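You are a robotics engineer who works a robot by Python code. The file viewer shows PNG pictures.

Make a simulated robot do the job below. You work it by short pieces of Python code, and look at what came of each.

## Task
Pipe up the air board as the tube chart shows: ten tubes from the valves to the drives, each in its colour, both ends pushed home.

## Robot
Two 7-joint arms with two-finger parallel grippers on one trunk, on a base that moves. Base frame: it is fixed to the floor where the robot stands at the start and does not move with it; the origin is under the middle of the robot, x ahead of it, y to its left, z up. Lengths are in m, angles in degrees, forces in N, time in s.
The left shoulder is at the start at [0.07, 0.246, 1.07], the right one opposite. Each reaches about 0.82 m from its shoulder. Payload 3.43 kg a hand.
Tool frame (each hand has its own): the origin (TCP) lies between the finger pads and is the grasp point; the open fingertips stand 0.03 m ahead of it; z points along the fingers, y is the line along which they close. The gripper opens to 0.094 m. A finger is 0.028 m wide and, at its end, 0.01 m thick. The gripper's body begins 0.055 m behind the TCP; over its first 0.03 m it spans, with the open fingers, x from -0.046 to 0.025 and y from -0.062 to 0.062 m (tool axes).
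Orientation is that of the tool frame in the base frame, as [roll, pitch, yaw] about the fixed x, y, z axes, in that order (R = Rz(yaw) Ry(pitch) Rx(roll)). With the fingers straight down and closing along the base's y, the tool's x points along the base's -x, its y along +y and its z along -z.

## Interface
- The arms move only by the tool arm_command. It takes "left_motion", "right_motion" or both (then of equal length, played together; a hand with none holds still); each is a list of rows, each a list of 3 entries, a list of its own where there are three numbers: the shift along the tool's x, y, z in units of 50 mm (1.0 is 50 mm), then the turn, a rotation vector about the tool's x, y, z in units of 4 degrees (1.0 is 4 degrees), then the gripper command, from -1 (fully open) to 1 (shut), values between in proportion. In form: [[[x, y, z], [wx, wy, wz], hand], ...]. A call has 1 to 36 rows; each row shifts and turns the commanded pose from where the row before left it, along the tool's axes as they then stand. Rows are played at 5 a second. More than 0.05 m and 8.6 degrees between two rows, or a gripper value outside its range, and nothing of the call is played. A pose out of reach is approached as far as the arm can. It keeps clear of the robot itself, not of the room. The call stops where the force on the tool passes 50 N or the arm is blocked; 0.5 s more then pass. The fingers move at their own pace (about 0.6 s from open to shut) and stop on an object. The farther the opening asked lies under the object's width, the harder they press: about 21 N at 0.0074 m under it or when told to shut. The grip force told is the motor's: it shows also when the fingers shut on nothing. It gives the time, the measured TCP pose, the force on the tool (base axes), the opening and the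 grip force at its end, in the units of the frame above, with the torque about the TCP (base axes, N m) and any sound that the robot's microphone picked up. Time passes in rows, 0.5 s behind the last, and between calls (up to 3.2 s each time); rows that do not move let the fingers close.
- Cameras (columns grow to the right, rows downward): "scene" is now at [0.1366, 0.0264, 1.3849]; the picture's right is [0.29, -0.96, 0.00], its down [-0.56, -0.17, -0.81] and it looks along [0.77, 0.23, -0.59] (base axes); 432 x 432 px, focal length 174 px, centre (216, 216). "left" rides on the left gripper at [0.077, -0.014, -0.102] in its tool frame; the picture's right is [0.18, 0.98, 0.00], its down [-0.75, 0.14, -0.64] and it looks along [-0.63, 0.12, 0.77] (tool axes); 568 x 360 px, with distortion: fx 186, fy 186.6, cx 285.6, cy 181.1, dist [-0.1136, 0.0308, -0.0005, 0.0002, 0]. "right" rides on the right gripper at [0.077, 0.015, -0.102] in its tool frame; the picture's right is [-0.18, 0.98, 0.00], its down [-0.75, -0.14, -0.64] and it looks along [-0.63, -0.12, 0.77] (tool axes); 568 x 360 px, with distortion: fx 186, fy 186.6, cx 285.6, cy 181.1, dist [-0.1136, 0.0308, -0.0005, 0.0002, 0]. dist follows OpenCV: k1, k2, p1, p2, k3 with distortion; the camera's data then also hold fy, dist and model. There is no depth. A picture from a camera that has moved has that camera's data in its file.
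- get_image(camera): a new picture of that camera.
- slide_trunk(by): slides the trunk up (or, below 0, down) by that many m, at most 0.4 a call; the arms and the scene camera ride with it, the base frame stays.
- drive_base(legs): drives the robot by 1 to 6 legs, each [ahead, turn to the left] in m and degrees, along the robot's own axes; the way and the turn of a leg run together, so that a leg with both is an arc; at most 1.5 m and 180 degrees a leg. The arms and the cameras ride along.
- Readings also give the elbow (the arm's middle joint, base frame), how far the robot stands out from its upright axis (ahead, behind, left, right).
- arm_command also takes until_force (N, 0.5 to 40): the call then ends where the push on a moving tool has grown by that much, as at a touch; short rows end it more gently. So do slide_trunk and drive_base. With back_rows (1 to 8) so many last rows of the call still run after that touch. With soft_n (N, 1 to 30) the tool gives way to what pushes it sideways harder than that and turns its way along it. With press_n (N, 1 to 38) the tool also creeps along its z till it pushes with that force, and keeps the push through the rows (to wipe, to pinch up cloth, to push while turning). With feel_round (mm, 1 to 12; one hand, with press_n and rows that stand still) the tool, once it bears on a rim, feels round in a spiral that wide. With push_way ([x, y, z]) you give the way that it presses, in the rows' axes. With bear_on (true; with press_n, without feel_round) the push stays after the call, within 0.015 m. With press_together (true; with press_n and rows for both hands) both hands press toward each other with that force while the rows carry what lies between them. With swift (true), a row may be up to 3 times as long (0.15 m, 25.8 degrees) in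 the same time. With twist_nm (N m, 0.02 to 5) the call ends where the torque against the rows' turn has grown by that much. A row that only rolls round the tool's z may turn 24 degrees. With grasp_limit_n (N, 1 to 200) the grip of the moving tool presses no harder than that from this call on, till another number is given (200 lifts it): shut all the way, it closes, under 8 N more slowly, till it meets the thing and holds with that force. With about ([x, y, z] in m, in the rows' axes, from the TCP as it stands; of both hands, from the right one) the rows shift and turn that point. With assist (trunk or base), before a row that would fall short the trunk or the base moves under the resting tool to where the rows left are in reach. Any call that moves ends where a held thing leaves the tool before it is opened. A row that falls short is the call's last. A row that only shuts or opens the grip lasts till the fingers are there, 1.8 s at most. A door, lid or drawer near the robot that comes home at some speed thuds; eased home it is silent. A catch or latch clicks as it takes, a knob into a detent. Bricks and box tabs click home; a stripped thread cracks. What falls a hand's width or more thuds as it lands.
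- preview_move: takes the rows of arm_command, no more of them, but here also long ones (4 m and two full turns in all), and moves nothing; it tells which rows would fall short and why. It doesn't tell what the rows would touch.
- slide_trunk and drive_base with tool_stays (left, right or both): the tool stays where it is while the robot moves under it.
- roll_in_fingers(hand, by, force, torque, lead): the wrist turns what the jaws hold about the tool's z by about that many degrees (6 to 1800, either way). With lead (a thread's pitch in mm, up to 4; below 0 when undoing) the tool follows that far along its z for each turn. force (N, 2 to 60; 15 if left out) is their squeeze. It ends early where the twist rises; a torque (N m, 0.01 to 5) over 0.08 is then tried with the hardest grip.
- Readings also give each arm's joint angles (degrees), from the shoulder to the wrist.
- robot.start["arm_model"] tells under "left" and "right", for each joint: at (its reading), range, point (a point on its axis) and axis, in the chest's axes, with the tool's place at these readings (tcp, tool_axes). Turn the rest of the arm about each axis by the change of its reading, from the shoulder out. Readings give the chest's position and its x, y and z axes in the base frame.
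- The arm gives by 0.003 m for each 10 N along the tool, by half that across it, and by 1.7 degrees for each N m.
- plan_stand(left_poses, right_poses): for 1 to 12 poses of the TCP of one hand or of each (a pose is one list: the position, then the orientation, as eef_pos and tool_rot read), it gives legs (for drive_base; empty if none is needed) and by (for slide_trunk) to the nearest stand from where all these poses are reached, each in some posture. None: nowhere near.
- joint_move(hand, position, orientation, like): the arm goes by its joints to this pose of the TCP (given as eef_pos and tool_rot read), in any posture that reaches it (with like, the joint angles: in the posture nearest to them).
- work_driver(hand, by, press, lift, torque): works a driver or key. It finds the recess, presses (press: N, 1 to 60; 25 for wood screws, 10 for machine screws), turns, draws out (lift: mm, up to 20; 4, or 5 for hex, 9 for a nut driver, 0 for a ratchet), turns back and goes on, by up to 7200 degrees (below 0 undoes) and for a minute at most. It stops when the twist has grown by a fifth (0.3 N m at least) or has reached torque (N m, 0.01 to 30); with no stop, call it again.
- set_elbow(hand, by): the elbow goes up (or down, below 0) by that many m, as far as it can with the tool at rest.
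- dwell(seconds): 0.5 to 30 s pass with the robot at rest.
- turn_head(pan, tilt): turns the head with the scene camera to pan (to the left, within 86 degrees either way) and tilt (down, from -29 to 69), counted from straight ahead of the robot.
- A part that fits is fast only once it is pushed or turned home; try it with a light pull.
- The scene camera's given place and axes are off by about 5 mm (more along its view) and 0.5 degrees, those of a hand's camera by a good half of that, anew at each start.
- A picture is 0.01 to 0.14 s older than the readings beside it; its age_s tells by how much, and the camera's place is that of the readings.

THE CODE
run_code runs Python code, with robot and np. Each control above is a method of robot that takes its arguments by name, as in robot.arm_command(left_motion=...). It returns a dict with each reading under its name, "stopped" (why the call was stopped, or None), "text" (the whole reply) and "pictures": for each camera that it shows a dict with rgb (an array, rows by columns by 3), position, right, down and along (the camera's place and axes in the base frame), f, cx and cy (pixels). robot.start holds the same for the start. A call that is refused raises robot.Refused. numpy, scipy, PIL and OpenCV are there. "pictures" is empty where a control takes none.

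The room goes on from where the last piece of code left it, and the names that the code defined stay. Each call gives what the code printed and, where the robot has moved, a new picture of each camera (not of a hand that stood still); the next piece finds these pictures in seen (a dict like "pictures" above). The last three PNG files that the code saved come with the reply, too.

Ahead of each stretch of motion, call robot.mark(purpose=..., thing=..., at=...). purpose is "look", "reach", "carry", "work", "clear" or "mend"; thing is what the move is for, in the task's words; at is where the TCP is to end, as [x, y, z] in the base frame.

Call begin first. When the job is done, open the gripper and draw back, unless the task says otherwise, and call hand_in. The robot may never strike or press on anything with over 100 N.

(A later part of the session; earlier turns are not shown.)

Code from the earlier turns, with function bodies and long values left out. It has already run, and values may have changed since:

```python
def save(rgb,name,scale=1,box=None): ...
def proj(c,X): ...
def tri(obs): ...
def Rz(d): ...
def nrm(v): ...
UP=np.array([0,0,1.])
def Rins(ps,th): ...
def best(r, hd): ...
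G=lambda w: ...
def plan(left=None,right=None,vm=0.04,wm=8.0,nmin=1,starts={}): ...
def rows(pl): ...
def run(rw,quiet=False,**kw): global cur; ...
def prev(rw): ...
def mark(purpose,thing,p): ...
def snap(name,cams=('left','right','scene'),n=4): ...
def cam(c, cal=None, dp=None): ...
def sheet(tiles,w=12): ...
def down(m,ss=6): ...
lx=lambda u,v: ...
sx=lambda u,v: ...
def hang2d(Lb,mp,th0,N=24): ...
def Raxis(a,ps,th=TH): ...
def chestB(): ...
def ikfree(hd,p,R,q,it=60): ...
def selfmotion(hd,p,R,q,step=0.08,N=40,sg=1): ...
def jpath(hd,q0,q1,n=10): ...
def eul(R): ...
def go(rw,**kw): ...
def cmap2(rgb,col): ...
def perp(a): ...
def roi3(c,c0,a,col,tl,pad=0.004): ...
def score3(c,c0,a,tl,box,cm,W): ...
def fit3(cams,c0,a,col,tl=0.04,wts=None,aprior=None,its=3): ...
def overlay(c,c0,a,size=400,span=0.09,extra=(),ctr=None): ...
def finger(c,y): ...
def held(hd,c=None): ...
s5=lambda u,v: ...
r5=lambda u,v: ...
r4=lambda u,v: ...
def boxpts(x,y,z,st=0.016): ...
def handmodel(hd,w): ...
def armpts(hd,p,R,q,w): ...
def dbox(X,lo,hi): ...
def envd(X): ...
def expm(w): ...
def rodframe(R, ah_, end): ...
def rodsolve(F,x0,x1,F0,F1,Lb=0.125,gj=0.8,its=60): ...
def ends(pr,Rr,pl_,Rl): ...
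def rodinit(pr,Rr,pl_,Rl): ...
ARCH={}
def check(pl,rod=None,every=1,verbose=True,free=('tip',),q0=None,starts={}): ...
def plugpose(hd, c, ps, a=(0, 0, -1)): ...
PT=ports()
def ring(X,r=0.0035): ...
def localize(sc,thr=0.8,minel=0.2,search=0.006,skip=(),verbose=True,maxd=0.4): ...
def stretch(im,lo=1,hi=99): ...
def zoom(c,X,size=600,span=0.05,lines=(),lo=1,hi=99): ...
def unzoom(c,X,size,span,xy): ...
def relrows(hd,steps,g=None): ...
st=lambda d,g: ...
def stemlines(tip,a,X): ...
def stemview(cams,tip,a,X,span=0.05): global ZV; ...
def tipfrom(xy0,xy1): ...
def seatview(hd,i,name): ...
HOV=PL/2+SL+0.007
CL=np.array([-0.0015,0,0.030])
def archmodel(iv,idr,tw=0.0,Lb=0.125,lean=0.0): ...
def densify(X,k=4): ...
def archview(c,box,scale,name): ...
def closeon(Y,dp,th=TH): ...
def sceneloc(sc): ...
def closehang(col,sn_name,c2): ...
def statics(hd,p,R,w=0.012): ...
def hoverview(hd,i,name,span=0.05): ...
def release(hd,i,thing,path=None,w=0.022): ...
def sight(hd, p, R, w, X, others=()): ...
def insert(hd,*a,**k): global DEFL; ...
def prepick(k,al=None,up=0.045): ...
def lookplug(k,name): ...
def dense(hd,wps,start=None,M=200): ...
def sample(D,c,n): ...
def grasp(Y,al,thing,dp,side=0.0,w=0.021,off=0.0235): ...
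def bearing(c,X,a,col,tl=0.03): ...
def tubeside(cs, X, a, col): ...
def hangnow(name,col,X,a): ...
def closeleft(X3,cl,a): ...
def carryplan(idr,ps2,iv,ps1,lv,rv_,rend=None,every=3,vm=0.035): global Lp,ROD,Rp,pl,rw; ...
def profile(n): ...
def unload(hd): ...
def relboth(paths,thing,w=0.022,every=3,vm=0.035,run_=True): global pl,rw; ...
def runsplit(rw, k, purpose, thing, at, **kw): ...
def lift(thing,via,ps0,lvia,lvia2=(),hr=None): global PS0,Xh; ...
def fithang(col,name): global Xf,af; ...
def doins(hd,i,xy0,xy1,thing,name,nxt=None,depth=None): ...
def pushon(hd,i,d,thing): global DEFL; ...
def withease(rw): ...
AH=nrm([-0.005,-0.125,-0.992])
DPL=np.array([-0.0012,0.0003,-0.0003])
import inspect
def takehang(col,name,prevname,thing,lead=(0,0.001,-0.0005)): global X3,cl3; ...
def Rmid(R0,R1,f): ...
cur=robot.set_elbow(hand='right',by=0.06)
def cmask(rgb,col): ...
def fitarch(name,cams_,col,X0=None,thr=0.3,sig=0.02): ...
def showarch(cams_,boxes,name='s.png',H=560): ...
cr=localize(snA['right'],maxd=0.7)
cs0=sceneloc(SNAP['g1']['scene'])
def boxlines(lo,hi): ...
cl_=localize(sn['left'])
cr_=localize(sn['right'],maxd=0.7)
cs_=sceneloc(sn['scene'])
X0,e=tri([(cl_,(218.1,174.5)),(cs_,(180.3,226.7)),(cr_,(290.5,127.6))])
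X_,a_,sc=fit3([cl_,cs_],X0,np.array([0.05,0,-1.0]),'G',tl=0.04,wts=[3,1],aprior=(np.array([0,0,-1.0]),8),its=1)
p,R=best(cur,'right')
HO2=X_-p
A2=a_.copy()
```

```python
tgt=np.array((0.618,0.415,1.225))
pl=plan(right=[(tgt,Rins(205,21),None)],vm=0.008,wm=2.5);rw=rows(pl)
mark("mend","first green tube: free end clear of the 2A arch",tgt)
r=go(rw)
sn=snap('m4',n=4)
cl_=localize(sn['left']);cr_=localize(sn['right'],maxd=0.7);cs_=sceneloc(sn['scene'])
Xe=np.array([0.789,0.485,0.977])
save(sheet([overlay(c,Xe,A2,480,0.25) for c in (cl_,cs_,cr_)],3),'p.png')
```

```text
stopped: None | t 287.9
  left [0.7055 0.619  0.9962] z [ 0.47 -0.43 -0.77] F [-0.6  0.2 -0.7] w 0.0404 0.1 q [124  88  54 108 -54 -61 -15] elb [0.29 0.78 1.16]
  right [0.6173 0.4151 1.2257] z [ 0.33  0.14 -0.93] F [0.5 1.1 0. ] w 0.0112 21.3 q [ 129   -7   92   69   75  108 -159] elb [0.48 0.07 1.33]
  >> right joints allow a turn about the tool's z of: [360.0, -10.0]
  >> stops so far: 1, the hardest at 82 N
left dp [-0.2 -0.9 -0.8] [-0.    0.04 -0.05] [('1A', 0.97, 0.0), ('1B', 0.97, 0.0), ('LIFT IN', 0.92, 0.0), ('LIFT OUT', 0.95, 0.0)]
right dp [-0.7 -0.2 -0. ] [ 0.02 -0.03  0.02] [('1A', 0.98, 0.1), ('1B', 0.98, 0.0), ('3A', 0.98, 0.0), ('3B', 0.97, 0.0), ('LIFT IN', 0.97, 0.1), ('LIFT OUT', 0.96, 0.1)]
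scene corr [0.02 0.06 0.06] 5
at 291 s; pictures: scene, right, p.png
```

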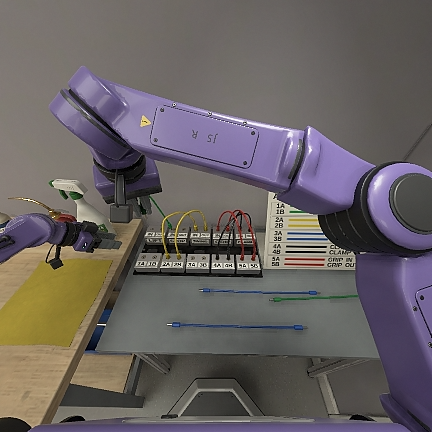

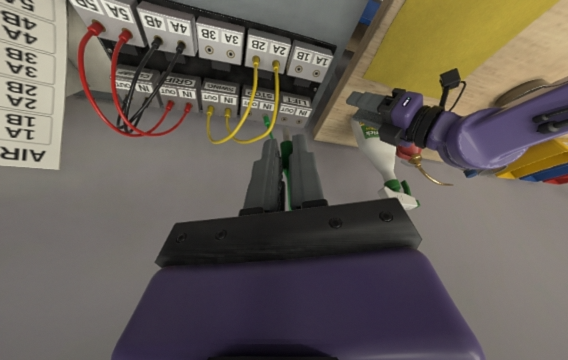

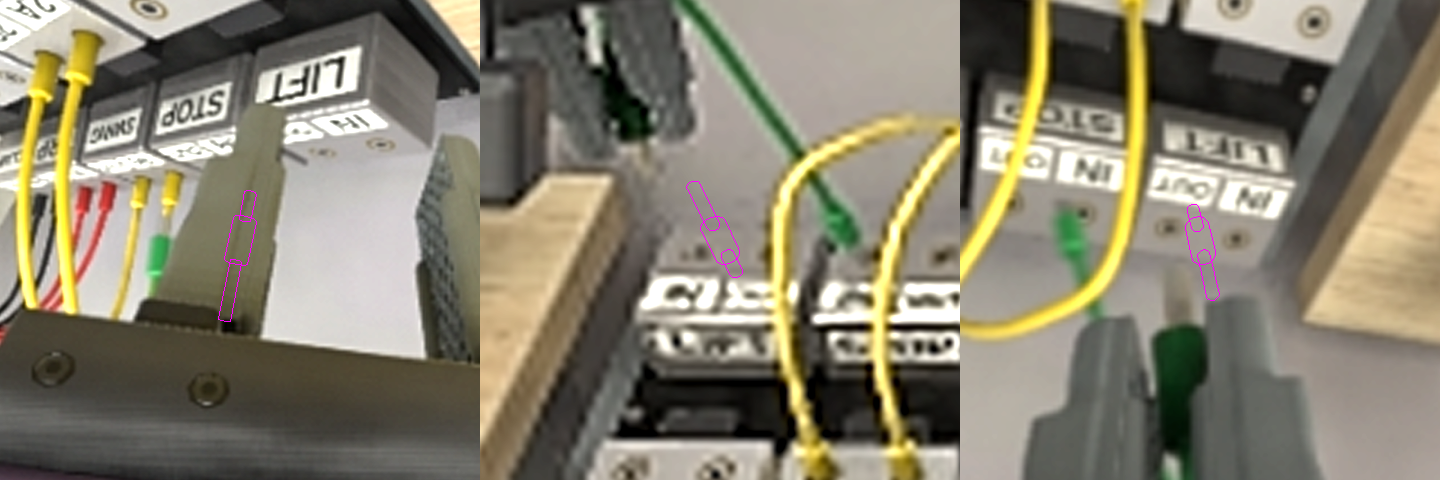

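```python
sn=snap('m5',n=4)
cl_=localize(sn['left']);cr_=localize(sn['right'],maxd=0.7);cs_=sceneloc(sn['scene'])
X0,e=tri([(cl_,unzoom(cl_,Xe,480,0.25,(157,257))),(cs_,unzoom(cs_,Xe,480,0.25,(843-480,230))),(cr_,unzoom(cr_,Xe,480,0.25,(1070-960,233)))]);print(X0,e)
X_,a_,sc=fit3([cl_,cs_,cr_],X0,A2,'G',tl=0.03,wts=[2,1,1],aprior=(A2,8),its=1);print(X_,a_,sc)
save(sheet([overlay(c,X_,a_,480,0.14) for c in (cl_,cs_,cr_)],3),'p.png')
for Xh_ in (X_,X_+[0.03,0.005,0],X_+[0.04,0.015,0]):
  for ps in (104,110,120):
    Rh=Raxis(a_,ps);ph=Xh_-Rh@CL
    print(Xh_,ps,statics('left',ph,Rh,0.028)[0],statics('left',ph-0.05*Rh[:,2],Rh,0.04)[0])
for tgt,ps,th in [((0.655,0.43,1.22),200,21),((0.66,0.44,1.215),200,21),((0.66,0.45,1.21),200,21)]:
    pl=plan(right=[(np.array(tgt),Rins(ps,th),None)],vm=0.015,wm=4);q_,_=check(pl,None,20);rw=rows(pl);prev(rw);print(np.degrees(q_['right']).round())
```

```text
left dp [-0.2 -1.5 -1.4] [-0.09 -0.04  0.09] [('1A', 0.97, 0.1), ('1B', 0.97, 0.1), ('3A', 0.81, 0.1), ('LIFT IN', 0.91, 0.0), ('LIFT OUT', 0.95, 0.0)]
right dp [-0.5 -0.1 -0. ] [ 0.02 -0.02  0.03] [('1A', 0.98, 0.1), ('1B', 0.98, 0.1), ('3A', 0.98, 0.1), ('3B', 0.97, 0.0), ('LIFT IN', 0.97, 0.1), ('LIFT OUT', 0.96, 0.1)]
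scene corr [0.02 0.06 0.05] 5
[0.7863 0.4206 0.9876] [array([0.3, 0.6]), array([ 0.4, -0. ]), array([ 0.6, -0.4])]
[0.7839 0.43   0.9844] [ 0.1257  0.0031 -0.9921] [0.44, 0.68, 0.47]
[0.7839 0.43   0.9844] 104 ['finger/2A 10'] ['tip/2A 11']
[0.7839 0.43   0.9844] 110 ['finger/2A 5'] ['tip/2A 7']
[0.7839 0.43   0.9844] 120 ['finger/2A -1'] ['tip/2A 2']
[0.8139 0.435  0.9844] 104 [] []
[0.8139 0.435  0.9844] 110 ['body/2A 18'] []
[0.8139 0.435  0.9844] 120 ['body/2A 12'] ['finger/2A 16']
[0.8239 0.445  0.9844] 104 [] ['wrist/bottle 34']
[0.8239 0.445  0.9844] 110 [] []
[0.8239 0.445  0.9844] 120 ['body/2A 18'] []
 0 L-R 189 wrist/body | r  54 upper/head ; 187 tip/2A
 4 L-R 178 wrist/body | r  44 upper/head ; 163 tip/2A
4 rows; every row is in reach
[ 127.  -14.   89.   55.   75.  108. -162.]
 0 L-R 189 wrist/body | r  54 upper/head ; 187 tip/2A
 5 L-R 167 wrist/body | r  41 upper/head ; 156 tip/2A
5 rows; every row is in reach
[ 127.  -17.   88.   51.   75.  108. -163.]
 0 L-R 189 wrist/body | r  54 upper/head ; 187 tip/2A
 5 L-R 156 wrist/body | r  39 upper/head ; 153 tip/2A
5 rows; every row is in reach
[ 126.  -19.   88.   49.   75.  107. -164.]
at 291 s; pictures: scene, p.png
```

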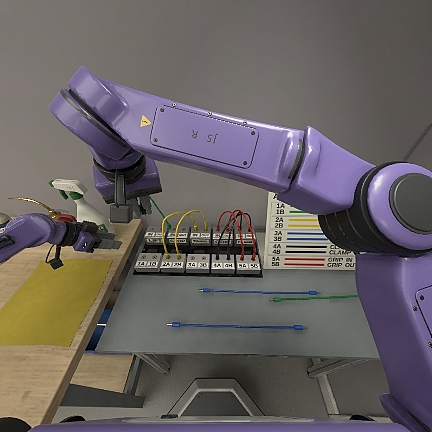

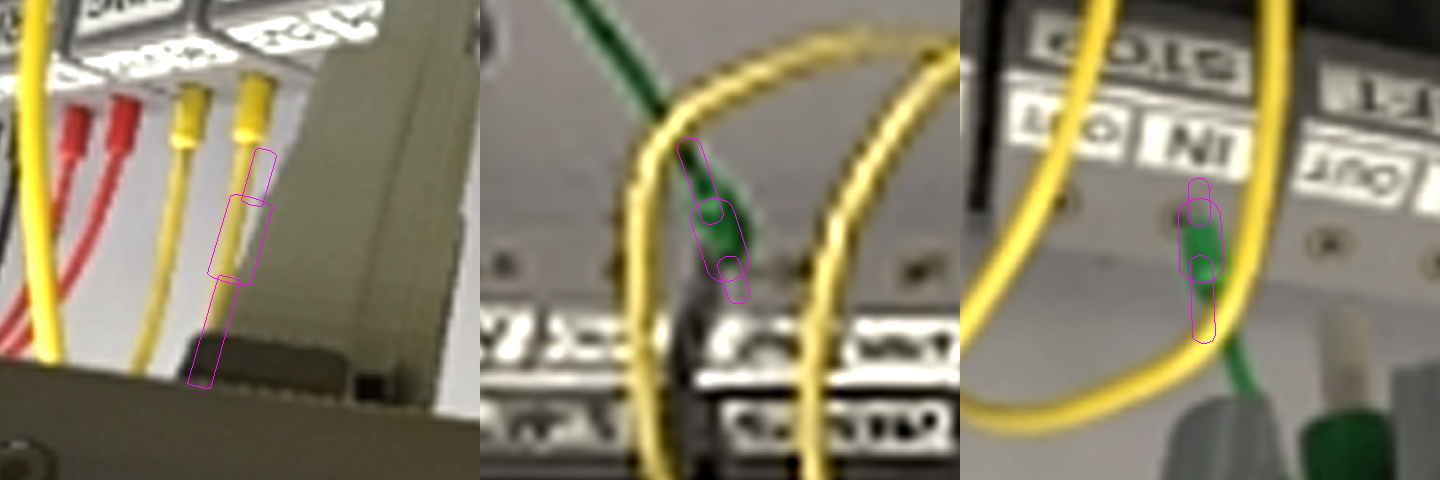

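```python
cur=robot.dwell(seconds=6)
sn=snap('m6',n=4)
cl_=localize(sn['left']);cr_=localize(sn['right'],maxd=0.7);cs_=sceneloc(sn['scene'])
Xe=np.array([0.787,0.45,0.985])
save(sheet([overlay(c,Xe,A2,480,0.2) for c in (cl_,cs_,cr_)],3),'p.png')
```

```text
left dp [-0.2 -0.9 -0.8] [-0.    0.04 -0.05] [('1A', 0.97, 0.0), ('1B', 0.97, 0.0), ('LIFT IN', 0.92, 0.0), ('LIFT OUT', 0.95, 0.0)]
right dp [-0.5 -0.4  0.3] [-0.01 -0.02  0.01] [('1A', 0.98, 0.1), ('1B', 0.98, 0.0), ('3A', 0.98, 0.0), ('3B', 0.97, 0.0), ('LIFT IN', 0.97, 0.0), ('LIFT OUT', 0.96, 0.1)]
scene corr [0.02 0.06 0.04] 5
at 297 s; pictures: scene, p.png
```

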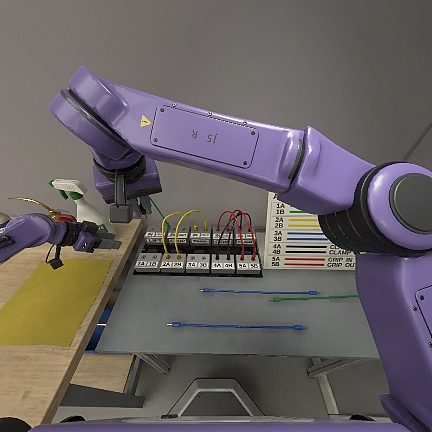

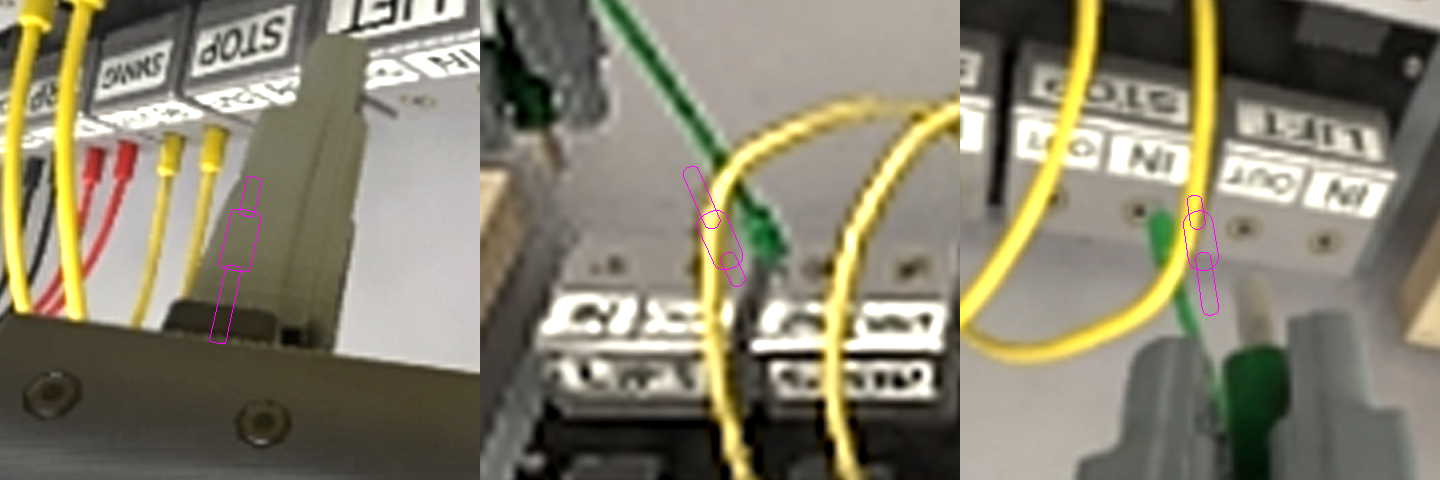

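```python
X0,e=tri([(cs_,unzoom(cs_,Xe,480,0.2,(763-480,232))),(cr_,unzoom(cr_,Xe,480,0.2,(1163-960,238)))]);print(X0,e)
Xm=np.array([0.792,0.434,0.987]);print([np.round(proj(c,Xm)-unzoom(c,Xe,480,0.2,q),1) for c,q in ((cs_,(763-480,232)),(cr_,(1163-960,238)))])
A2=nrm(np.array([0.12,-0.06,-0.99]));PS0=112
p,R=best(cur,'right');sh=np.array([0.032,0.010,-0.005]);Xh=Xm+sh
Rh=Raxis(A2,PS0);ph=Xh-Rh@CL;pre=ph-0.05*Rh[:,2];print(pre)
pl=plan(right=[(p+sh,R,None)],left=[((0.745,0.57,1.02),Rins(135,37),None),((0.785,0.52,1.04),Raxis(A2,122),None),(pre,Rh,G(0.04))],vm=0.025)
q_,_=check(pl,None,1);rw=rows(pl);prev(rw)
```

```text
[0.795  0.4359 0.98  ] [array([-0.1,  0.3]), array([-0.2,  0.5])]
[array([-0.1, -0.4]), array([-0.9,  1.6])]
[0.7991 0.4915 1.0414]
 0 L-R 189 wrist/body | l  40 body/bottle ; 141 tip/2A | r  54 upper/head ; 187 tip/2A
 1 L-R 177 wrist/body | l  38 body/bottle ; 132 tip/2A | r  53 upper/head ; 185 tip/2A
 2 L-R 155 wrist/body | l  41 body/bottle ; 115 tip/2A | r  53 upper/head ; 182 tip/2A
 3 L-R 133 wrist/body | l  43 body/bottle ;  99 tip/2A | r  52 upper/head ; 179 tip/2A
 4 L-R 118 wrist/body | l  42 body/bottle ;  84 tip/2A | r  52 upper/head ; 176 tip/2A
 5 L-R 107 wrist/body | l  38 wrist/bottle ;  71 tip/2A | r  51 upper/head ; 173 tip/2A
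 6 L-R  99 wrist/body | l  31 wrist/bottle ;  60 finger/2A | r  50 upper/head ; 170 tip/2A
 7 L-R  93 wrist/body | l  27 wrist/bottle ;  48 finger/2A | r  50 upper/head ; 167 tip/2A
 8 L-R  91 wrist/body | l  28 wrist/bottle ;  42 finger/2A | r  49 upper/head ; 166 tip/2A
 9 L-R  90 wrist/body | l  29 wrist/bottle ;  40 finger/2A | r  49 upper/head ; 166 tip/2A
9 rows; every row is in reach
at 297 s; pictures: scene
```

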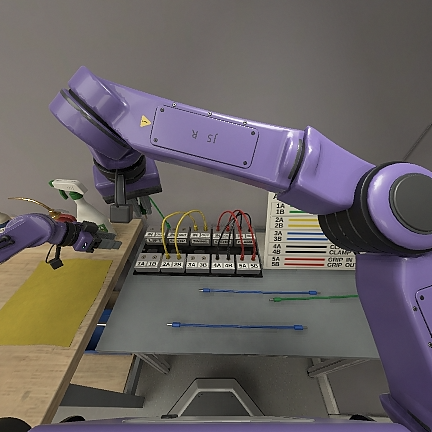

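```python
mark("mend","free end of the first green tube, to take it again",pre)
r=run(rw)
```

```text
stopped: None | t 299.5
  left [0.7992 0.4921 1.0408] z [ 0.31 -0.58 -0.75] F [ 0.7 -0.8  0.3] w 0.0404 0.0 q [112  56  66  85 -31 -64 -38] elb [0.43 0.72 1.2 ]
  right [0.6494 0.4253 1.2196] z [ 0.33  0.15 -0.93] F [-0.   0.6 -0.7] w 0.0112 20.0 q [ 127  -12   90   59   75  107 -165] elb [0.48 0.09 1.31]
  >> left joints allow a turn about the tool's z of: [150.0, -260.0]
  >> right joints allow a turn about the tool's z of: [360.0, 0.0]
  >> stops so far: 1, the hardest at 82 N
at 300 s; pictures: scene, right, left
```

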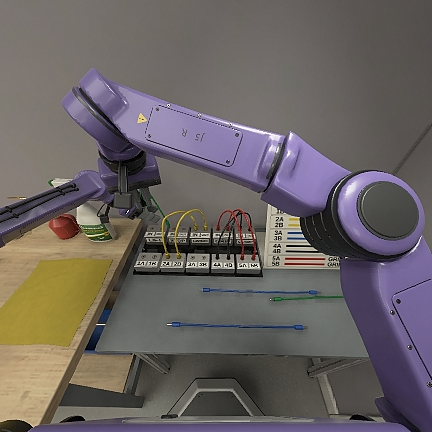

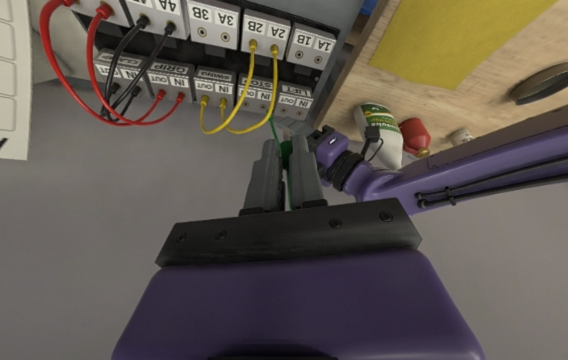

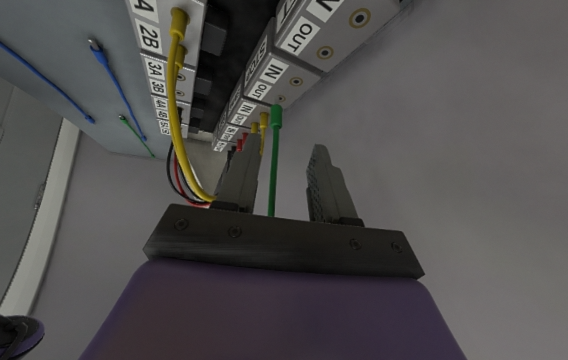

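```python
sn=snap('m7',n=4)
cl_=localize(sn['left'],minel=0.15);cr_=localize(sn['right'],maxd=0.7);cs_=sceneloc(sn['scene'])
Xe=Xh.copy()
save(sheet([overlay(c,Xe,A2,480,0.16) for c in (cl_,cs_,cr_)],3),'p.png')
```

```text
left dp [-0.5 -1.  -0.8] [-0.07  0.03  0.04] [('LIFT IN', 0.91, 0.1), ('LIFT OUT', 0.97, 0.1), ('STOP IN', 0.97, 0.0), ('STOP OUT', 0.9, 0.1)]
right dp [-0.2 -0.7  0.8] [-0.04 -0.03 -0.04] [('1A', 0.98, 0.1), ('1B', 0.97, 0.1), ('3A', 0.97, 0.0), ('3B', 0.97, 0.1), ('LIFT IN', 0.97, 0.0), ('LIFT OUT', 0.96, 0.1), ('STOP IN', 0.95, 0.0), ('STOP OUT', 0.88, 0.1)]
scene corr [-0.  0.  0.] 5
at 301 s; pictures: p.png
```

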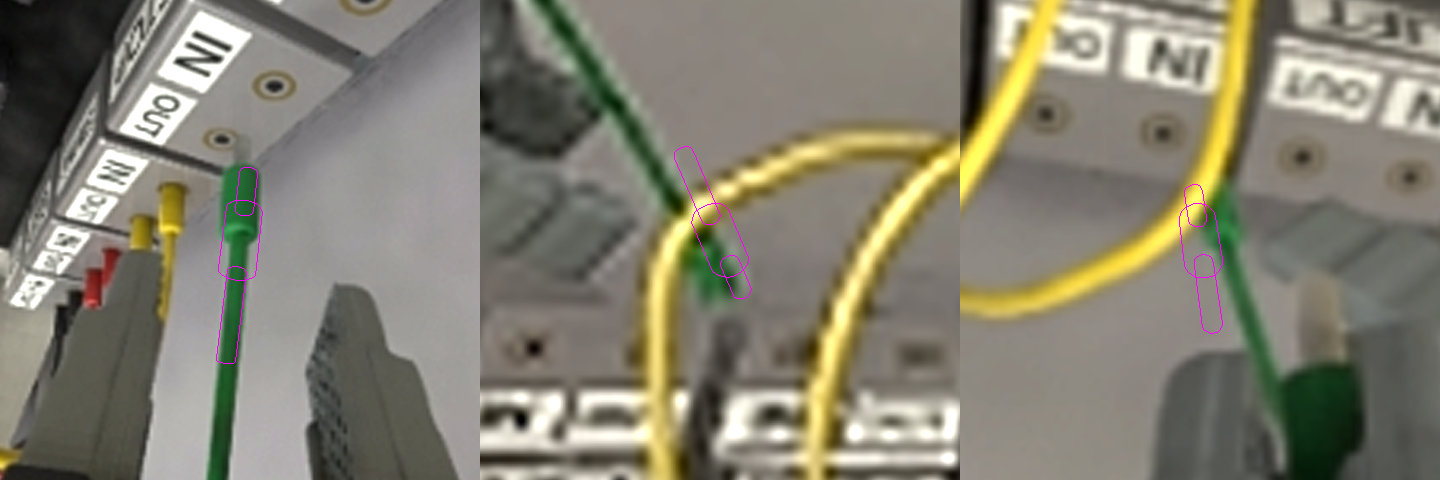

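```python
sn=snap('m8',n=4)
cl_=localize(sn['left'],minel=0.15);cr_=localize(sn['right'],maxd=0.7);cs_=sceneloc(sn['scene'])
uz=lambda c,q:unzoom(c,Xe,480,0.16,q)
X0,e=tri([(cl_,uz(cl_,(241,198))),(cs_,uz(cs_,(707-480,275))),(cr_,uz(cr_,(1216-960,208)))]);print(X0,e)
X1,e=tri([(cl_,uz(cl_,(228,350))),(cs_,uz(cs_,(655-480,178))),(cr_,uz(cr_,(1252-960,325)))]);print(X1,e,nrm(X0-X1))
X_,a_,sc=fit3([cl_,cs_,cr_],X0,nrm(X0-X1),'G',tl=0.05,wts=[3,1,1],aprior=(nrm(X0-X1),5),its=1);print(X_,a_,sc)
save(sheet([overlay(c,X_,a_,480,0.12) for c in (cl_,cs_,cr_)],3),'p.png')
```

```text
left dp [-0.5 -1.  -0.8] [-0.07  0.03  0.04] [('LIFT IN', 0.91, 0.1), ('LIFT OUT', 0.97, 0.1), ('STOP IN', 0.98, 0.0), ('STOP OUT', 0.9, 0.1)]
right dp [-0.2 -0.7  0.8] [-0.04 -0.03 -0.04] [('1A', 0.98, 0.1), ('1B', 0.97, 0.1), ('3A', 0.97, 0.0), ('3B', 0.97, 0.1), ('LIFT IN', 0.96, 0.0), ('LIFT OUT', 0.96, 0.1), ('STOP IN', 0.95, 0.0), ('STOP OUT', 0.88, 0.1)]
scene corr [-0.   -0.   -0.01] 5
[0.8205 0.4492 0.9701] [array([-0.3, -0.3]), array([ 0.1, -0.1]), array([0.2, 0.1])]
[0.8143 0.4562 1.0216] [array([-0.2, -1. ]), array([-0.5, -0.9]), array([-0.8, -1.4])] [ 0.1192 -0.1342 -0.9838]
[0.8205 0.4489 0.9726] [ 0.1043 -0.1405 -0.9846] [0.95, 0.8, 0.68]
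at 301 s; pictures: p.png
```

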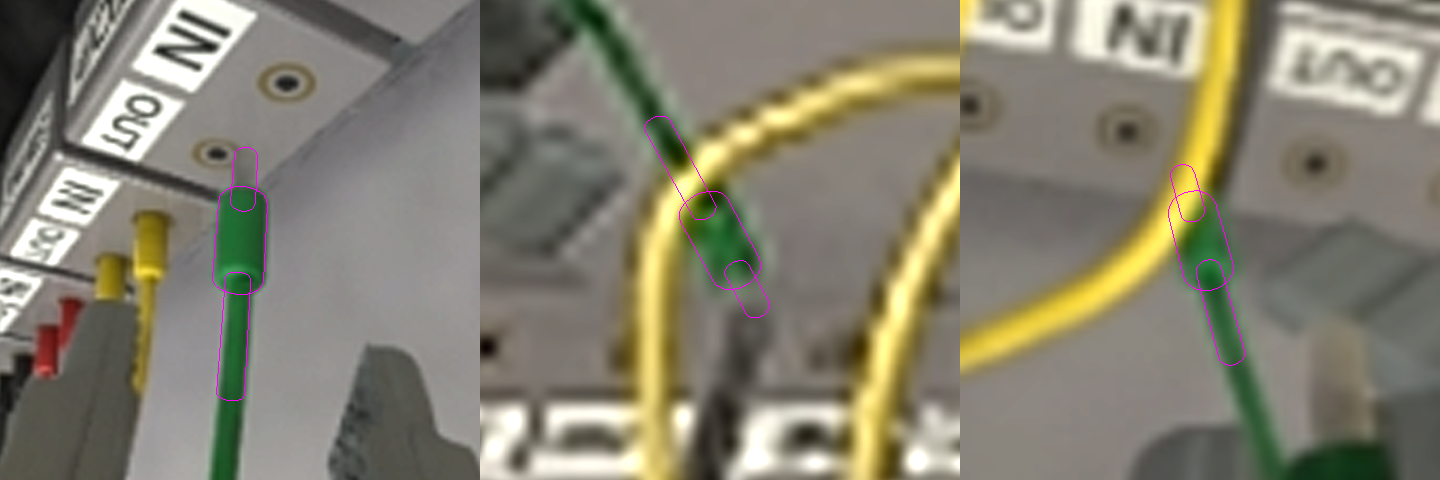

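```python
Xf,af=X_.copy(),a_.copy();dp=sn['left']['dp']
for ps in (112,116,120):
    Rh=Raxis(af,ps);ph=Xf-Rh@CL-dp[:3];print(ps,statics('left',ph,Rh,0.028)[0])
PS0=116;Rh=Raxis(af,PS0);ph=Xf-Rh@CL-dp[:3]-0.002*Rh[:,2]
pl=plan(left=[(ph-0.025*Rh[:,2],Rh,G(0.036)),(ph,Rh,G(0.028))],vm=0.015,wm=4);check(pl,None,1)
```

```text
112 ['wrist/bottle 30']
116 ['wrist/bottle 36']
120 []
 0 L-R  91 wrist/body | l  28 wrist/bottle ;  41 finger/2A
 1 L-R  94 wrist/tip | l  24 wrist/bottle ;  42 finger/2A
 2 L-R  96 wrist/tip | l  23 wrist/bottle ;  44 finger/2A
 3 L-R  95 wrist/tip | l  25 wrist/bottle ;  46 body/2A
 4 L-R  91 wrist/tip | l  32 wrist/bottle ;  34 body/2A
 5 L-R  89 wrist/tip | l  35 wrist/bottle ;  29 body/2A
at 301 s; pictures: none, as the robot has not moved
```

```python
mark("mend","free end of the first green tube",ph)
r=go(rows(pl),quiet=True);print(r['stopped'])
sn=snap('m9',n=4)
cl_=localize(sn['left'],minel=0.15);cr_=localize(sn['right'],maxd=0.7);cs_=sceneloc(sn['scene'])
X3,cl3,cs=hangnow('m9','G',Xf,af)
X_,a_,sc=fit3([cl_,cs_,cr_],X3,af,'G',tl=0.06,wts=[3,1,1],aprior=(af,2),its=1);print(X_,a_,sc,(X_-cl3['tcp'])@cl3['Rt'])
w=cur['left_gripper_width']/2
save(sheet([overlay(c,X_,a_,480,0.10,[finger(cl3,w),finger(cl3,-w)]) for c in (cl_,cs_,cr_)],3),'p.png')
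```

```text
None
left dp [-0.3 -1.5 -0.4] [-0.19  0.01  0.09] [('LIFT IN', 0.95, 0.1), ('LIFT OUT', 0.97, 0.1), ('STOP IN', 0.98, 0.1), ('STOP OUT', 0.96, 0.0)]
right dp [ 0.3 -0.1  0.8] [ 0.   -0.02  0.03] [('1A', 0.98, 0.0), ('1B', 0.97, 0.0), ('3A', 0.97, 0.1), ('3B', 0.97, 0.0), ('STOP IN', 0.93, 0.0), ('STOP OUT', 0.86, 0.1)]
scene corr [-0.02 -0.02 -0.02] 5
scene corr [-0.02 -0.02 -0.02] 5
plug [0.8221 0.4516 0.9734] score 0.94 side sd 0.001 in tool [-0.0001  0.0026  0.0296]
[0.8222 0.4514 0.9736] [ 0.1213 -0.1419 -0.9824] [0.78, 0.38, 0.37] [-0.0003  0.0027  0.0296]
at 303 s; pictures: scene, left, p.png
```

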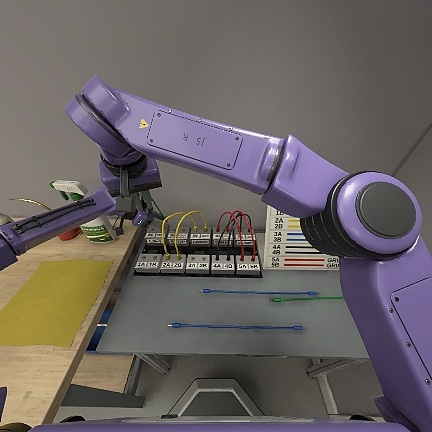

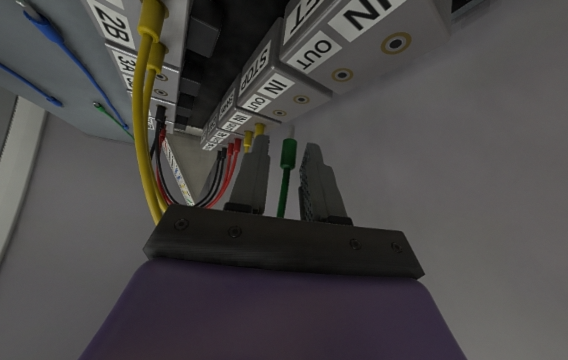

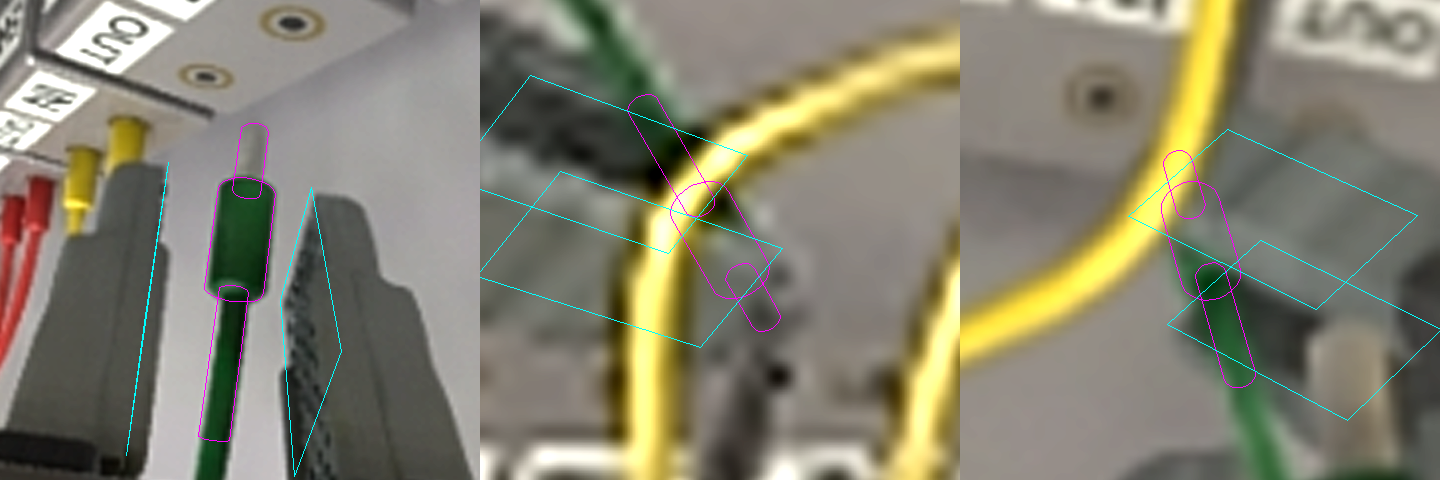

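```python
closeleft(X_,cl3,af)
sn=snap('m10',('left',));c=cam(sn['left']);save(overlay(c,*held('left'),500,0.07),'p.png')
ROD=rodinit(*best(cur,'right'),*best(cur,'left'))
def rodto(Rp_,Lp_,rod,n=8):
    pr,Rr=best(cur,'right');pl_,Rl=best(cur,'left');F=rod['F']
    for f in np.linspace(0,1,n+1)[1:]:
        a=(pr+(Rp_[0]-pr)*f,Rmid(Rr,Rp_[1],f));b=(pl_+(Lp_[0]-pl_)*f,Rmid(Rl,Lp_[1],f))
        x0,x1,F0,F1=ends(*a,*b);F,X,tw,km,e=rodsolve(F,x0,x1,F0,F1@rod['off'])
    X=densify(X);out={}
    for hd,P_ in (('left',Lp_),('right',Rp_)):
        A,la=armpts(hd,*P_,None,0.012);m=~np.isin(la,('tip','finger'));out[hd]=round((np.linalg.norm(A[m][:,None,:3]-X[None],axis=2).min(1)-A[m][:,3]-0.003).min()*1e3)
    dd={k:round((np.linalg.norm(X[:,None]-Y[None],axis=2).min()-0.006)*1e3) for k,Y in ARCH.items()};k_=min(dd,key=dd.get)
    return out,k_,dd[k_],'top %.3f tw %.0f rmin %.0f d %.0f e %.4f'%(X[:,2].max(),tw,1e3/km,np.linalg.norm(x1-x0)*1e3,e),X
Lp=plugpose('left',PT[13]+UP*0.011,106)
for p,ps,th in [((0.65,0.40,1.12),200,21),((0.66,0.38,1.10),200,21),((0.65,0.41,1.07),200,25),((0.66,0.40,1.13),195,10),((0.64,0.39,1.05),195,25)]:
    Rp=(np.array(p),Rins(ps,th));o=rodto(Rp,Lp,ROD)
    print(p,ps,th,o[:4],statics('right',*Rp)[:2],sight('right',*Rp,0.012,PT[13]+UP*0.012,[('left',Lp[0]+UP*0.022,Lp[1])]))
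```

```text
nudge 0 (array([-0.0003,  0.    ,  0.0296]), array([0.5757, 0.    , 0.8177])) 0.0112
(0.65, 0.4, 1.12) 200 21 ({'left': 7, 'right': 52}, '2A', 18, 'top 1.145 tw 23 rmin 52 d 245 e 0.0000') ([], np.float64(0.0001)) ('own:2 2B:-1 left:6', [260.0, 141.0], np.float64(0.4), 'az', 3)
(0.66, 0.38, 1.1) 200 21 ({'left': 12, 'right': 47}, '2A', 22, 'top 1.135 tw 32 rmin 66 d 224 e 0.0001') ([], np.float64(0.0001)) ('own:-2 2B:6 left:7', [270.0, 146.0], np.float64(0.38), 'az', 7)
(0.65, 0.41, 1.07) 200 25 ({'left': 8, 'right': 44}, '2A', 21, 'top 1.118 tw 14 rmin 73 d 214 e 0.0001') ([], np.float64(0.0)) ('own:4 2B:-1 left:7', [253.0, 152.0], np.float64(0.37), 'az', 2)
(0.66, 0.4, 1.13) 195 10 ({'left': 9, 'right': 49}, '2A', 23, 'top 1.148 tw 30 rmin 62 d 245 e 0.0001') ([], np.float64(0.0)) ('own:-2 2B:6 left:4', [273.0, 159.0], np.float64(0.41), 'az', 1)
(0.64, 0.39, 1.05) 195 25 ({'left': 9, 'right': 42}, '2A', 16, 'top 1.106 tw 30 rmin 80 d 210 e 0.0001') ([], np.float64(0.0)) ('own:-2 2B:3 left:8', [272.0, 164.0], np.float64(0.37), 'az', 3)
at 303 s; pictures: scene, left, p.png
```

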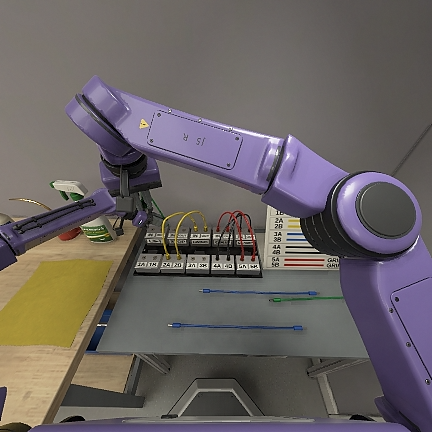

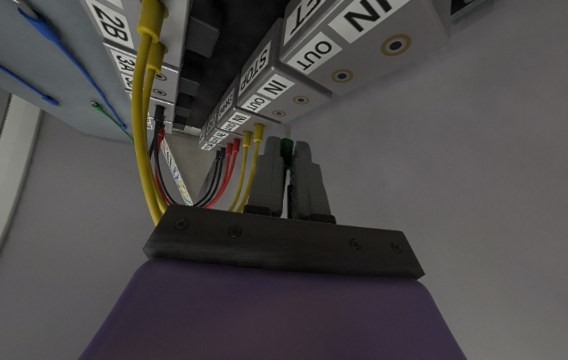

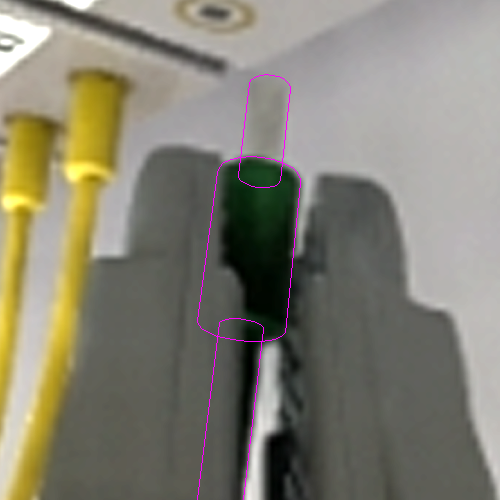

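```python
def sightmin(*a):
    s=sight(*a);v=[float(t.split(':')[1]) for t in s[0].split() if not t.startswith('left') and not t.startswith('right')]
    return min(v+[15]),s
def holdsearch(idr,Lp,us,vs,zs,pss,ths,rod,top=12,smin=7):
    res=[]
    for u in us:
     for v in vs:
      for z in zs:
       for ps in pss:
        for th in ths:
            Rp=(np.array([u,v,z]),Rins(ps,th));m,s=sightmin('right',*Rp,0.012,PT[idr]+UP*0.012,[('left',Lp[0]+UP*0.022,Lp[1])])
            if m>=smin and 110<s[1][0]<460: res.append((m,(u,v,z),ps,th,s))
    print(len(res));return res
res=holdsearch(13,Lp,(0.66,),(0.36,0.38,0.40,0.42),(1.04,1.07,1.10),(190,200,210,220),(25,),ROD)
for m,p,ps,th,s in res:
    Rp=(np.array(p),Rins(ps,th));o=rodto(Rp,Lp,ROD,5);print(p,ps,th,o[:4],statics('right',*Rp)[:2],s)
```

```text
14
(0.66, 0.36, 1.07) 220 25 ({'left': 10, 'right': 43}, '2A', 22, 'top 1.120 tw 23 rmin 73 d 208 e 0.0001') ([], np.float64(0.0)) ('own:7 left:9', [246.0, 149.0], np.float64(0.36), 'az', 19)
(0.66, 0.36, 1.1) 220 25 ({'left': 9, 'right': 48}, '2A', 20, 'top 1.136 tw 24 rmin 59 d 227 e 0.0001') ([], np.float64(0.0001)) ('own:14 left:8', [246.0, 136.0], np.float64(0.38), 'az', 19)
(0.66, 0.38, 1.04) 220 25 ({'left': 9, 'right': 36}, '2A', 24, 'top 1.105 tw 9 rmin 75 d 191 e 0.0001') ([], np.float64(0.0)) ('own:8 left:10', [235.0, 160.0], np.float64(0.34), 'az', 15)
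(0.66, 0.38, 1.07) 210 25 ({'left': 11, 'right': 43}, '2A', 23, 'top 1.120 tw 21 rmin 73 d 206 e 0.0001') ([], np.float64(0.0)) ('own:7 left:9', [253.0, 149.0], np.float64(0.36), 'az', 11)
(0.66, 0.38, 1.07) 220 25 ({'left': 9, 'right': 42}, '2A', 24, 'top 1.120 tw 11 rmin 72 d 207 e 0.0001') ([], np.float64(0.0)) ('own:12 left:9', [236.0, 147.0], np.float64(0.36), 'az', 15)
(0.66, 0.38, 1.1) 210 25 ({'left': 10, 'right': 48}, '2A', 21, 'top 1.137 tw 22 rmin 60 d 225 e 0.0001') ([], np.float64(0.0)) ('own:9 2B:14 left:7', [253.0, 137.0], np.float64(0.38), 'az', 11)
(0.66, 0.38, 1.1) 220 25 ({'left': 8, 'right': 48}, '2A', 22, 'top 1.136 tw 13 rmin 58 d 226 e 0.0001') ([], np.float64(0.0001)) ('left:7', [236.0, 134.0], np.float64(0.38), 'az', 15)
(0.66, 0.4, 1.04) 220 25 ({'left': 8, 'right': 36}, '2A', 25, 'top 1.105 tw -4 rmin 75 d 192 e 0.0001') ([], np.float64(0.0)) ('left:10', [224.0, 158.0], np.float64(0.34), 'az', 11)
(0.66, 0.4, 1.07) 210 25 ({'left': 9, 'right': 42}, '2A', 24, 'top 1.120 tw 9 rmin 72 d 206 e 0.0001') ([], np.float64(0.0)) ('own:9 2B:9 left:8', [242.0, 148.0], np.float64(0.36), 'az', 7)
(0.66, 0.4, 1.07) 220 25 ({'left': 8, 'right': 41}, '2A', 25, 'top 1.120 tw -1 rmin 71 d 208 e 0.0001') ([], np.float64(0.0)) ('left:8', [225.0, 144.0], np.float64(0.35), 'az', 11)
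(0.66, 0.4, 1.1) 210 25 ({'left': 8, 'right': 48}, '2A', 23, 'top 1.136 tw 10 rmin 59 d 226 e 0.0001') ([], np.float64(0.0)) ('2B:7 left:7', [243.0, 135.0], np.float64(0.38), 'az', 7)
(0.66, 0.4, 1.1) 220 25 ({'left': 6, 'right': 47}, '2A', 23, 'top 1.136 tw 2 rmin 57 d 227 e 0.0000') ([], np.float64(0.0001)) ('2B:13 left:7', [226.0, 131.0], np.float64(0.37), 'az', 11)
(0.66, 0.42, 1.04) 220 25 ({'left': 6, 'right': 35}, '2A', 26, 'top 1.103 tw -16 rmin 76 d 195 e 0.0001') ([], np.float64(0.0)) ('2B:11 left:8', [212.0, 156.0], np.float64(0.33), 'az', 7)
(0.66, 0.42, 1.07) 220 25 ({'left': 5, 'right': 41}, '2A', 26, 'top 1.119 tw -13 rmin 70 d 211 e 0.0001') ([], np.float64(0.0001)) ('2B:8 left:8', [214.0, 141.0], np.float64(0.35), 'az', 7)
at 303 s; pictures: none, as the robot has not moved
```

```python
Lp=plugpose('left',PT[13]+UP*HOV-DPL,106);Rp=(np.array([0.66,0.38,1.065]),Rins(218,25))
pl=plan(left=[(*plugpose('left',PT[13]+[-0.004,0.015,0.05],109),None),(*Lp,None)],right=[(*Rp,None)],vm=0.025,wm=6)
q_,_=check(pl,ROD,1);rw=rows(pl);prev(rw);print(np.degrees(q_['right']).round(),sight('right',*Rp,0.012,PT[13]+UP*0.012,[('left',*Lp)]))
```

```text
0 L-R  90 wrist/tip | l  34 wrist/bottle ;  29 body/2A | r  51 upper/head ; 165 tip/2A | d 268 tw   37 rmin  37 l 16 body r 59 body | tube  52 2A top 1.231
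 1 L-R  86 wrist/tip | l  39 wrist/bottle ;  25 body/2A | r  59 upper/head ; 155 tip/2A | d 260 tw   35 rmin  40 l 16 body r 57 body | tube  50 2A top 1.224
 2 L-R  82 wrist/tip | l  49 body/wall ;  17 body/2A | r  74 upper/head ; 135 tip/2A | d 245 tw   31 rmin  48 l 15 body r 54 body | tube  47 2A top 1.208
 3 L-R  83 wrist/tip | l  42 body/wall ;  10 body/2A | r  85 upper/head ; 117 tip/2A | d 232 tw   27 rmin  56 l 14 body r 51 body | tube  43 2A top 1.194
 4 L-R  76 forearm/body | l  35 body/wall ;   4 body/2A | r  97 upper/head ; 100 tip/2A | d 220 tw   22 rmin  65 l 13 body r 47 body | tube  38 2A top 1.179
 5 L-R  71 forearm/body | l  29 body/wall ;  -1 body/2A | r 107 upper/head ;  84 tip/2B | d 210 tw   17 rmin  71 l 12 body r 43 body | tube  34 2A top 1.164
 6 L-R  72 forearm/body | l  25 body/wall ;  -6 body/2A | r 117 upper/head ;  66 tip/2B | d 202 tw   14 rmin  75 l 11 body r 40 body | tube  30 2A top 1.150
 7 L-R  76 forearm/body | l  22 body/wall ;  -6 body/2A | r 125 upper/head ;  53 tip/2B | d 197 tw   12 rmin  75 l 11 body r 39 body | tube  27 2A top 1.138
 8 L-R  79 forearm/body | l  21 body/wall ;  -4 body/2A | r 130 upper/head ;  47 tip/2B | d 194 tw   11 rmin  75 l 11 body r 38 body | tube  26 2A top 1.131
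 9 L-R  80 forearm/body | l  20 body/wall ;  -5 body/2A | r 131 upper/head ;  45 tip/2B | d 193 tw   11 rmin  75 l 10 body r 37 body | tube  26 2A top 1.128
9 rows; every row is in reach
[ 109.    7.   86.   91.   66.   84. -154.] ('own:10 left:10', [239.0, 149.0], np.float64(0.36), 'az', 14)
at 303 s; pictures: scene
```

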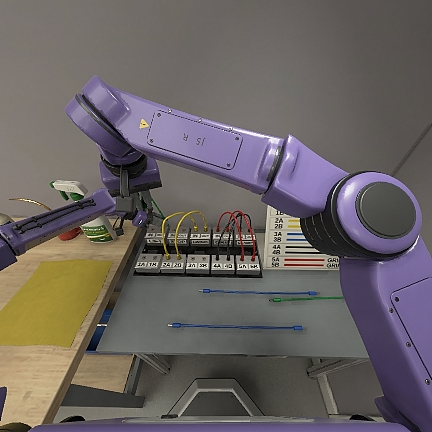

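```python
mark("mend","first green tube back to STOP OUT",Lp[0])
r=run(rw)
sn=hoverview('left',13,'g10')
```

```text
stopped: None | t 305.6
  left [0.8359 0.4085 0.9661] z [ 0.16 -0.55 -0.82] F [1.1 0.3 0.2] w 0.0112 20.5 q [102  35  65  67 -26 -65 -42] elb [0.5  0.64 1.19]
  right [0.6613 0.3829 1.0651] z [ 0.33  0.26 -0.91] F [-0.6 -0.  -0.2] w 0.0112 21.0 q [ 109    6   85   91   66   84 -154] elb [0.54 0.   1.24]
  >> left joints allow a turn about the tool's z of: [140.0, -250.0]
  >> right joints allow a turn about the tool's z of: [360.0, -20.0]
  >> stops so far: 1, the hardest at 82 N
left dp [-0.1 -1.3 -0.3] [-0.05  0.04  0.04] [('3A', 0.96, 0.0), ('3B', 0.95, 0.0), ('STOP IN', 0.96, 0.1), ('STOP OUT', 0.87, 0.3)]
right dp [ 0.3 -0.5  0.3] [-0.01  0.09 -0.02] [('1A', 0.97, 0.0), ('1B', 0.98, 0.0), ('3A', 0.97, 0.0), ('3B', 0.97, 0.0), ('STOP OUT', 0.87, 0.1)]
model tip [-0.0013 -0.0012  0.0054]
at 306 s; pictures: scene, right, left, p.png
```

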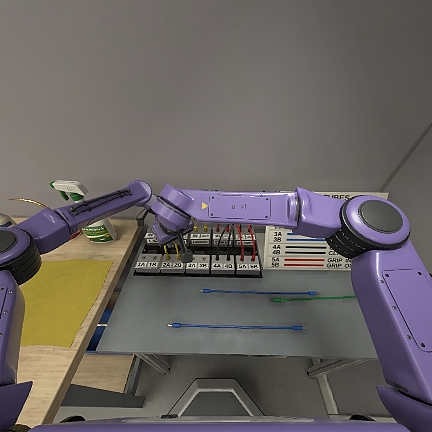

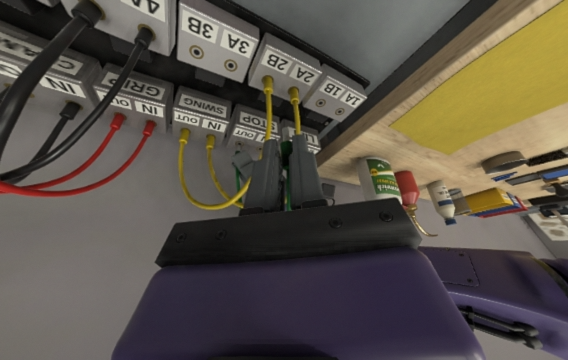

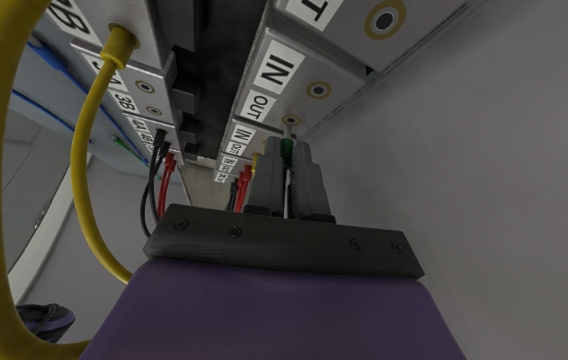

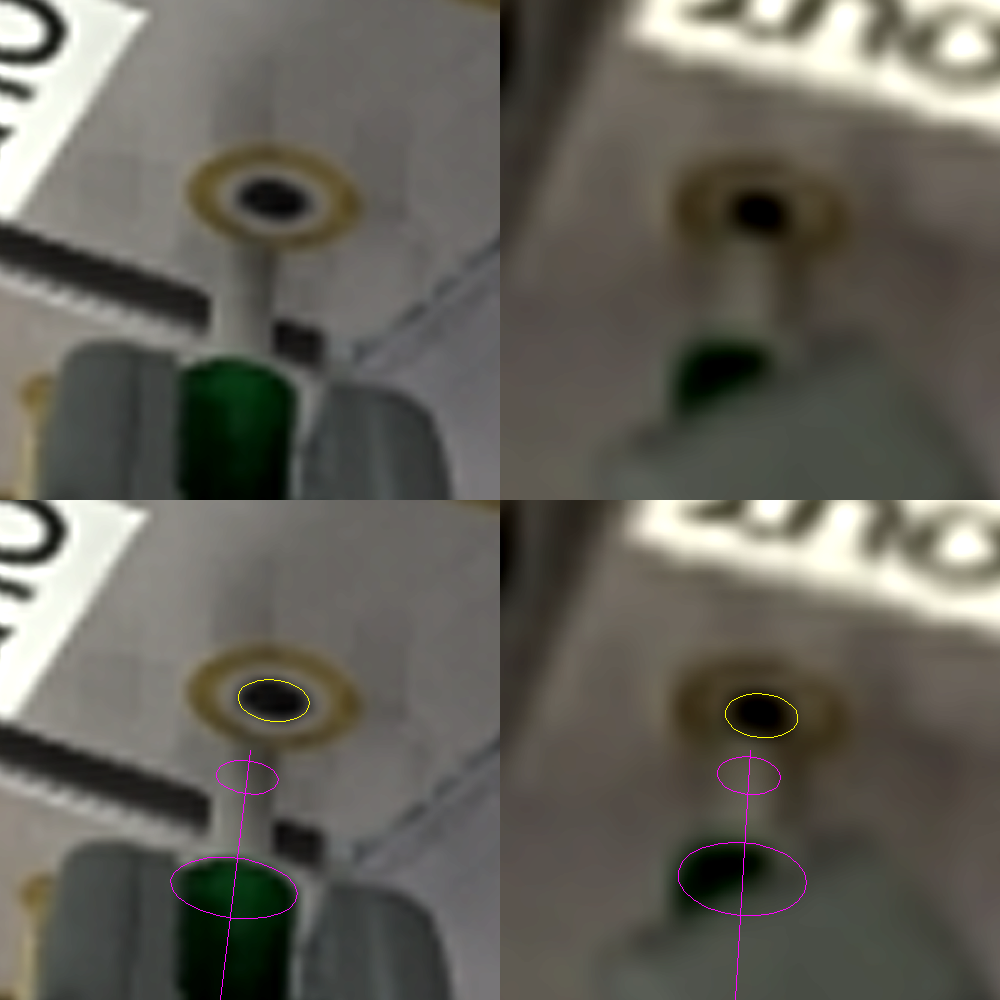

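```python
ok=doins('left',13,(249,250),(747,250),"green plug into STOP OUT",'g11',nxt=None)
print(ok)
```

```text
tip [-0.0013 -0.0015  0.0054] [array([0. , 0.1]), array([ 0., -0.])]
tip in tool [ 0.0146 -0.      0.0512] model [ 0.0148 -0.      0.051 ]
moved [ 0.0025  0.002  -0.0203] depth 0.0149 defl 0.0091 F [-1.3  1.3 11.4] ['heard: snap'] None z 0.03576201806544532
unloaded to 5.3 None [ 0.0001 -0.0013  0.0003]
unloaded to -0.4
True
at 310 s; pictures: scene, left, s.png
```

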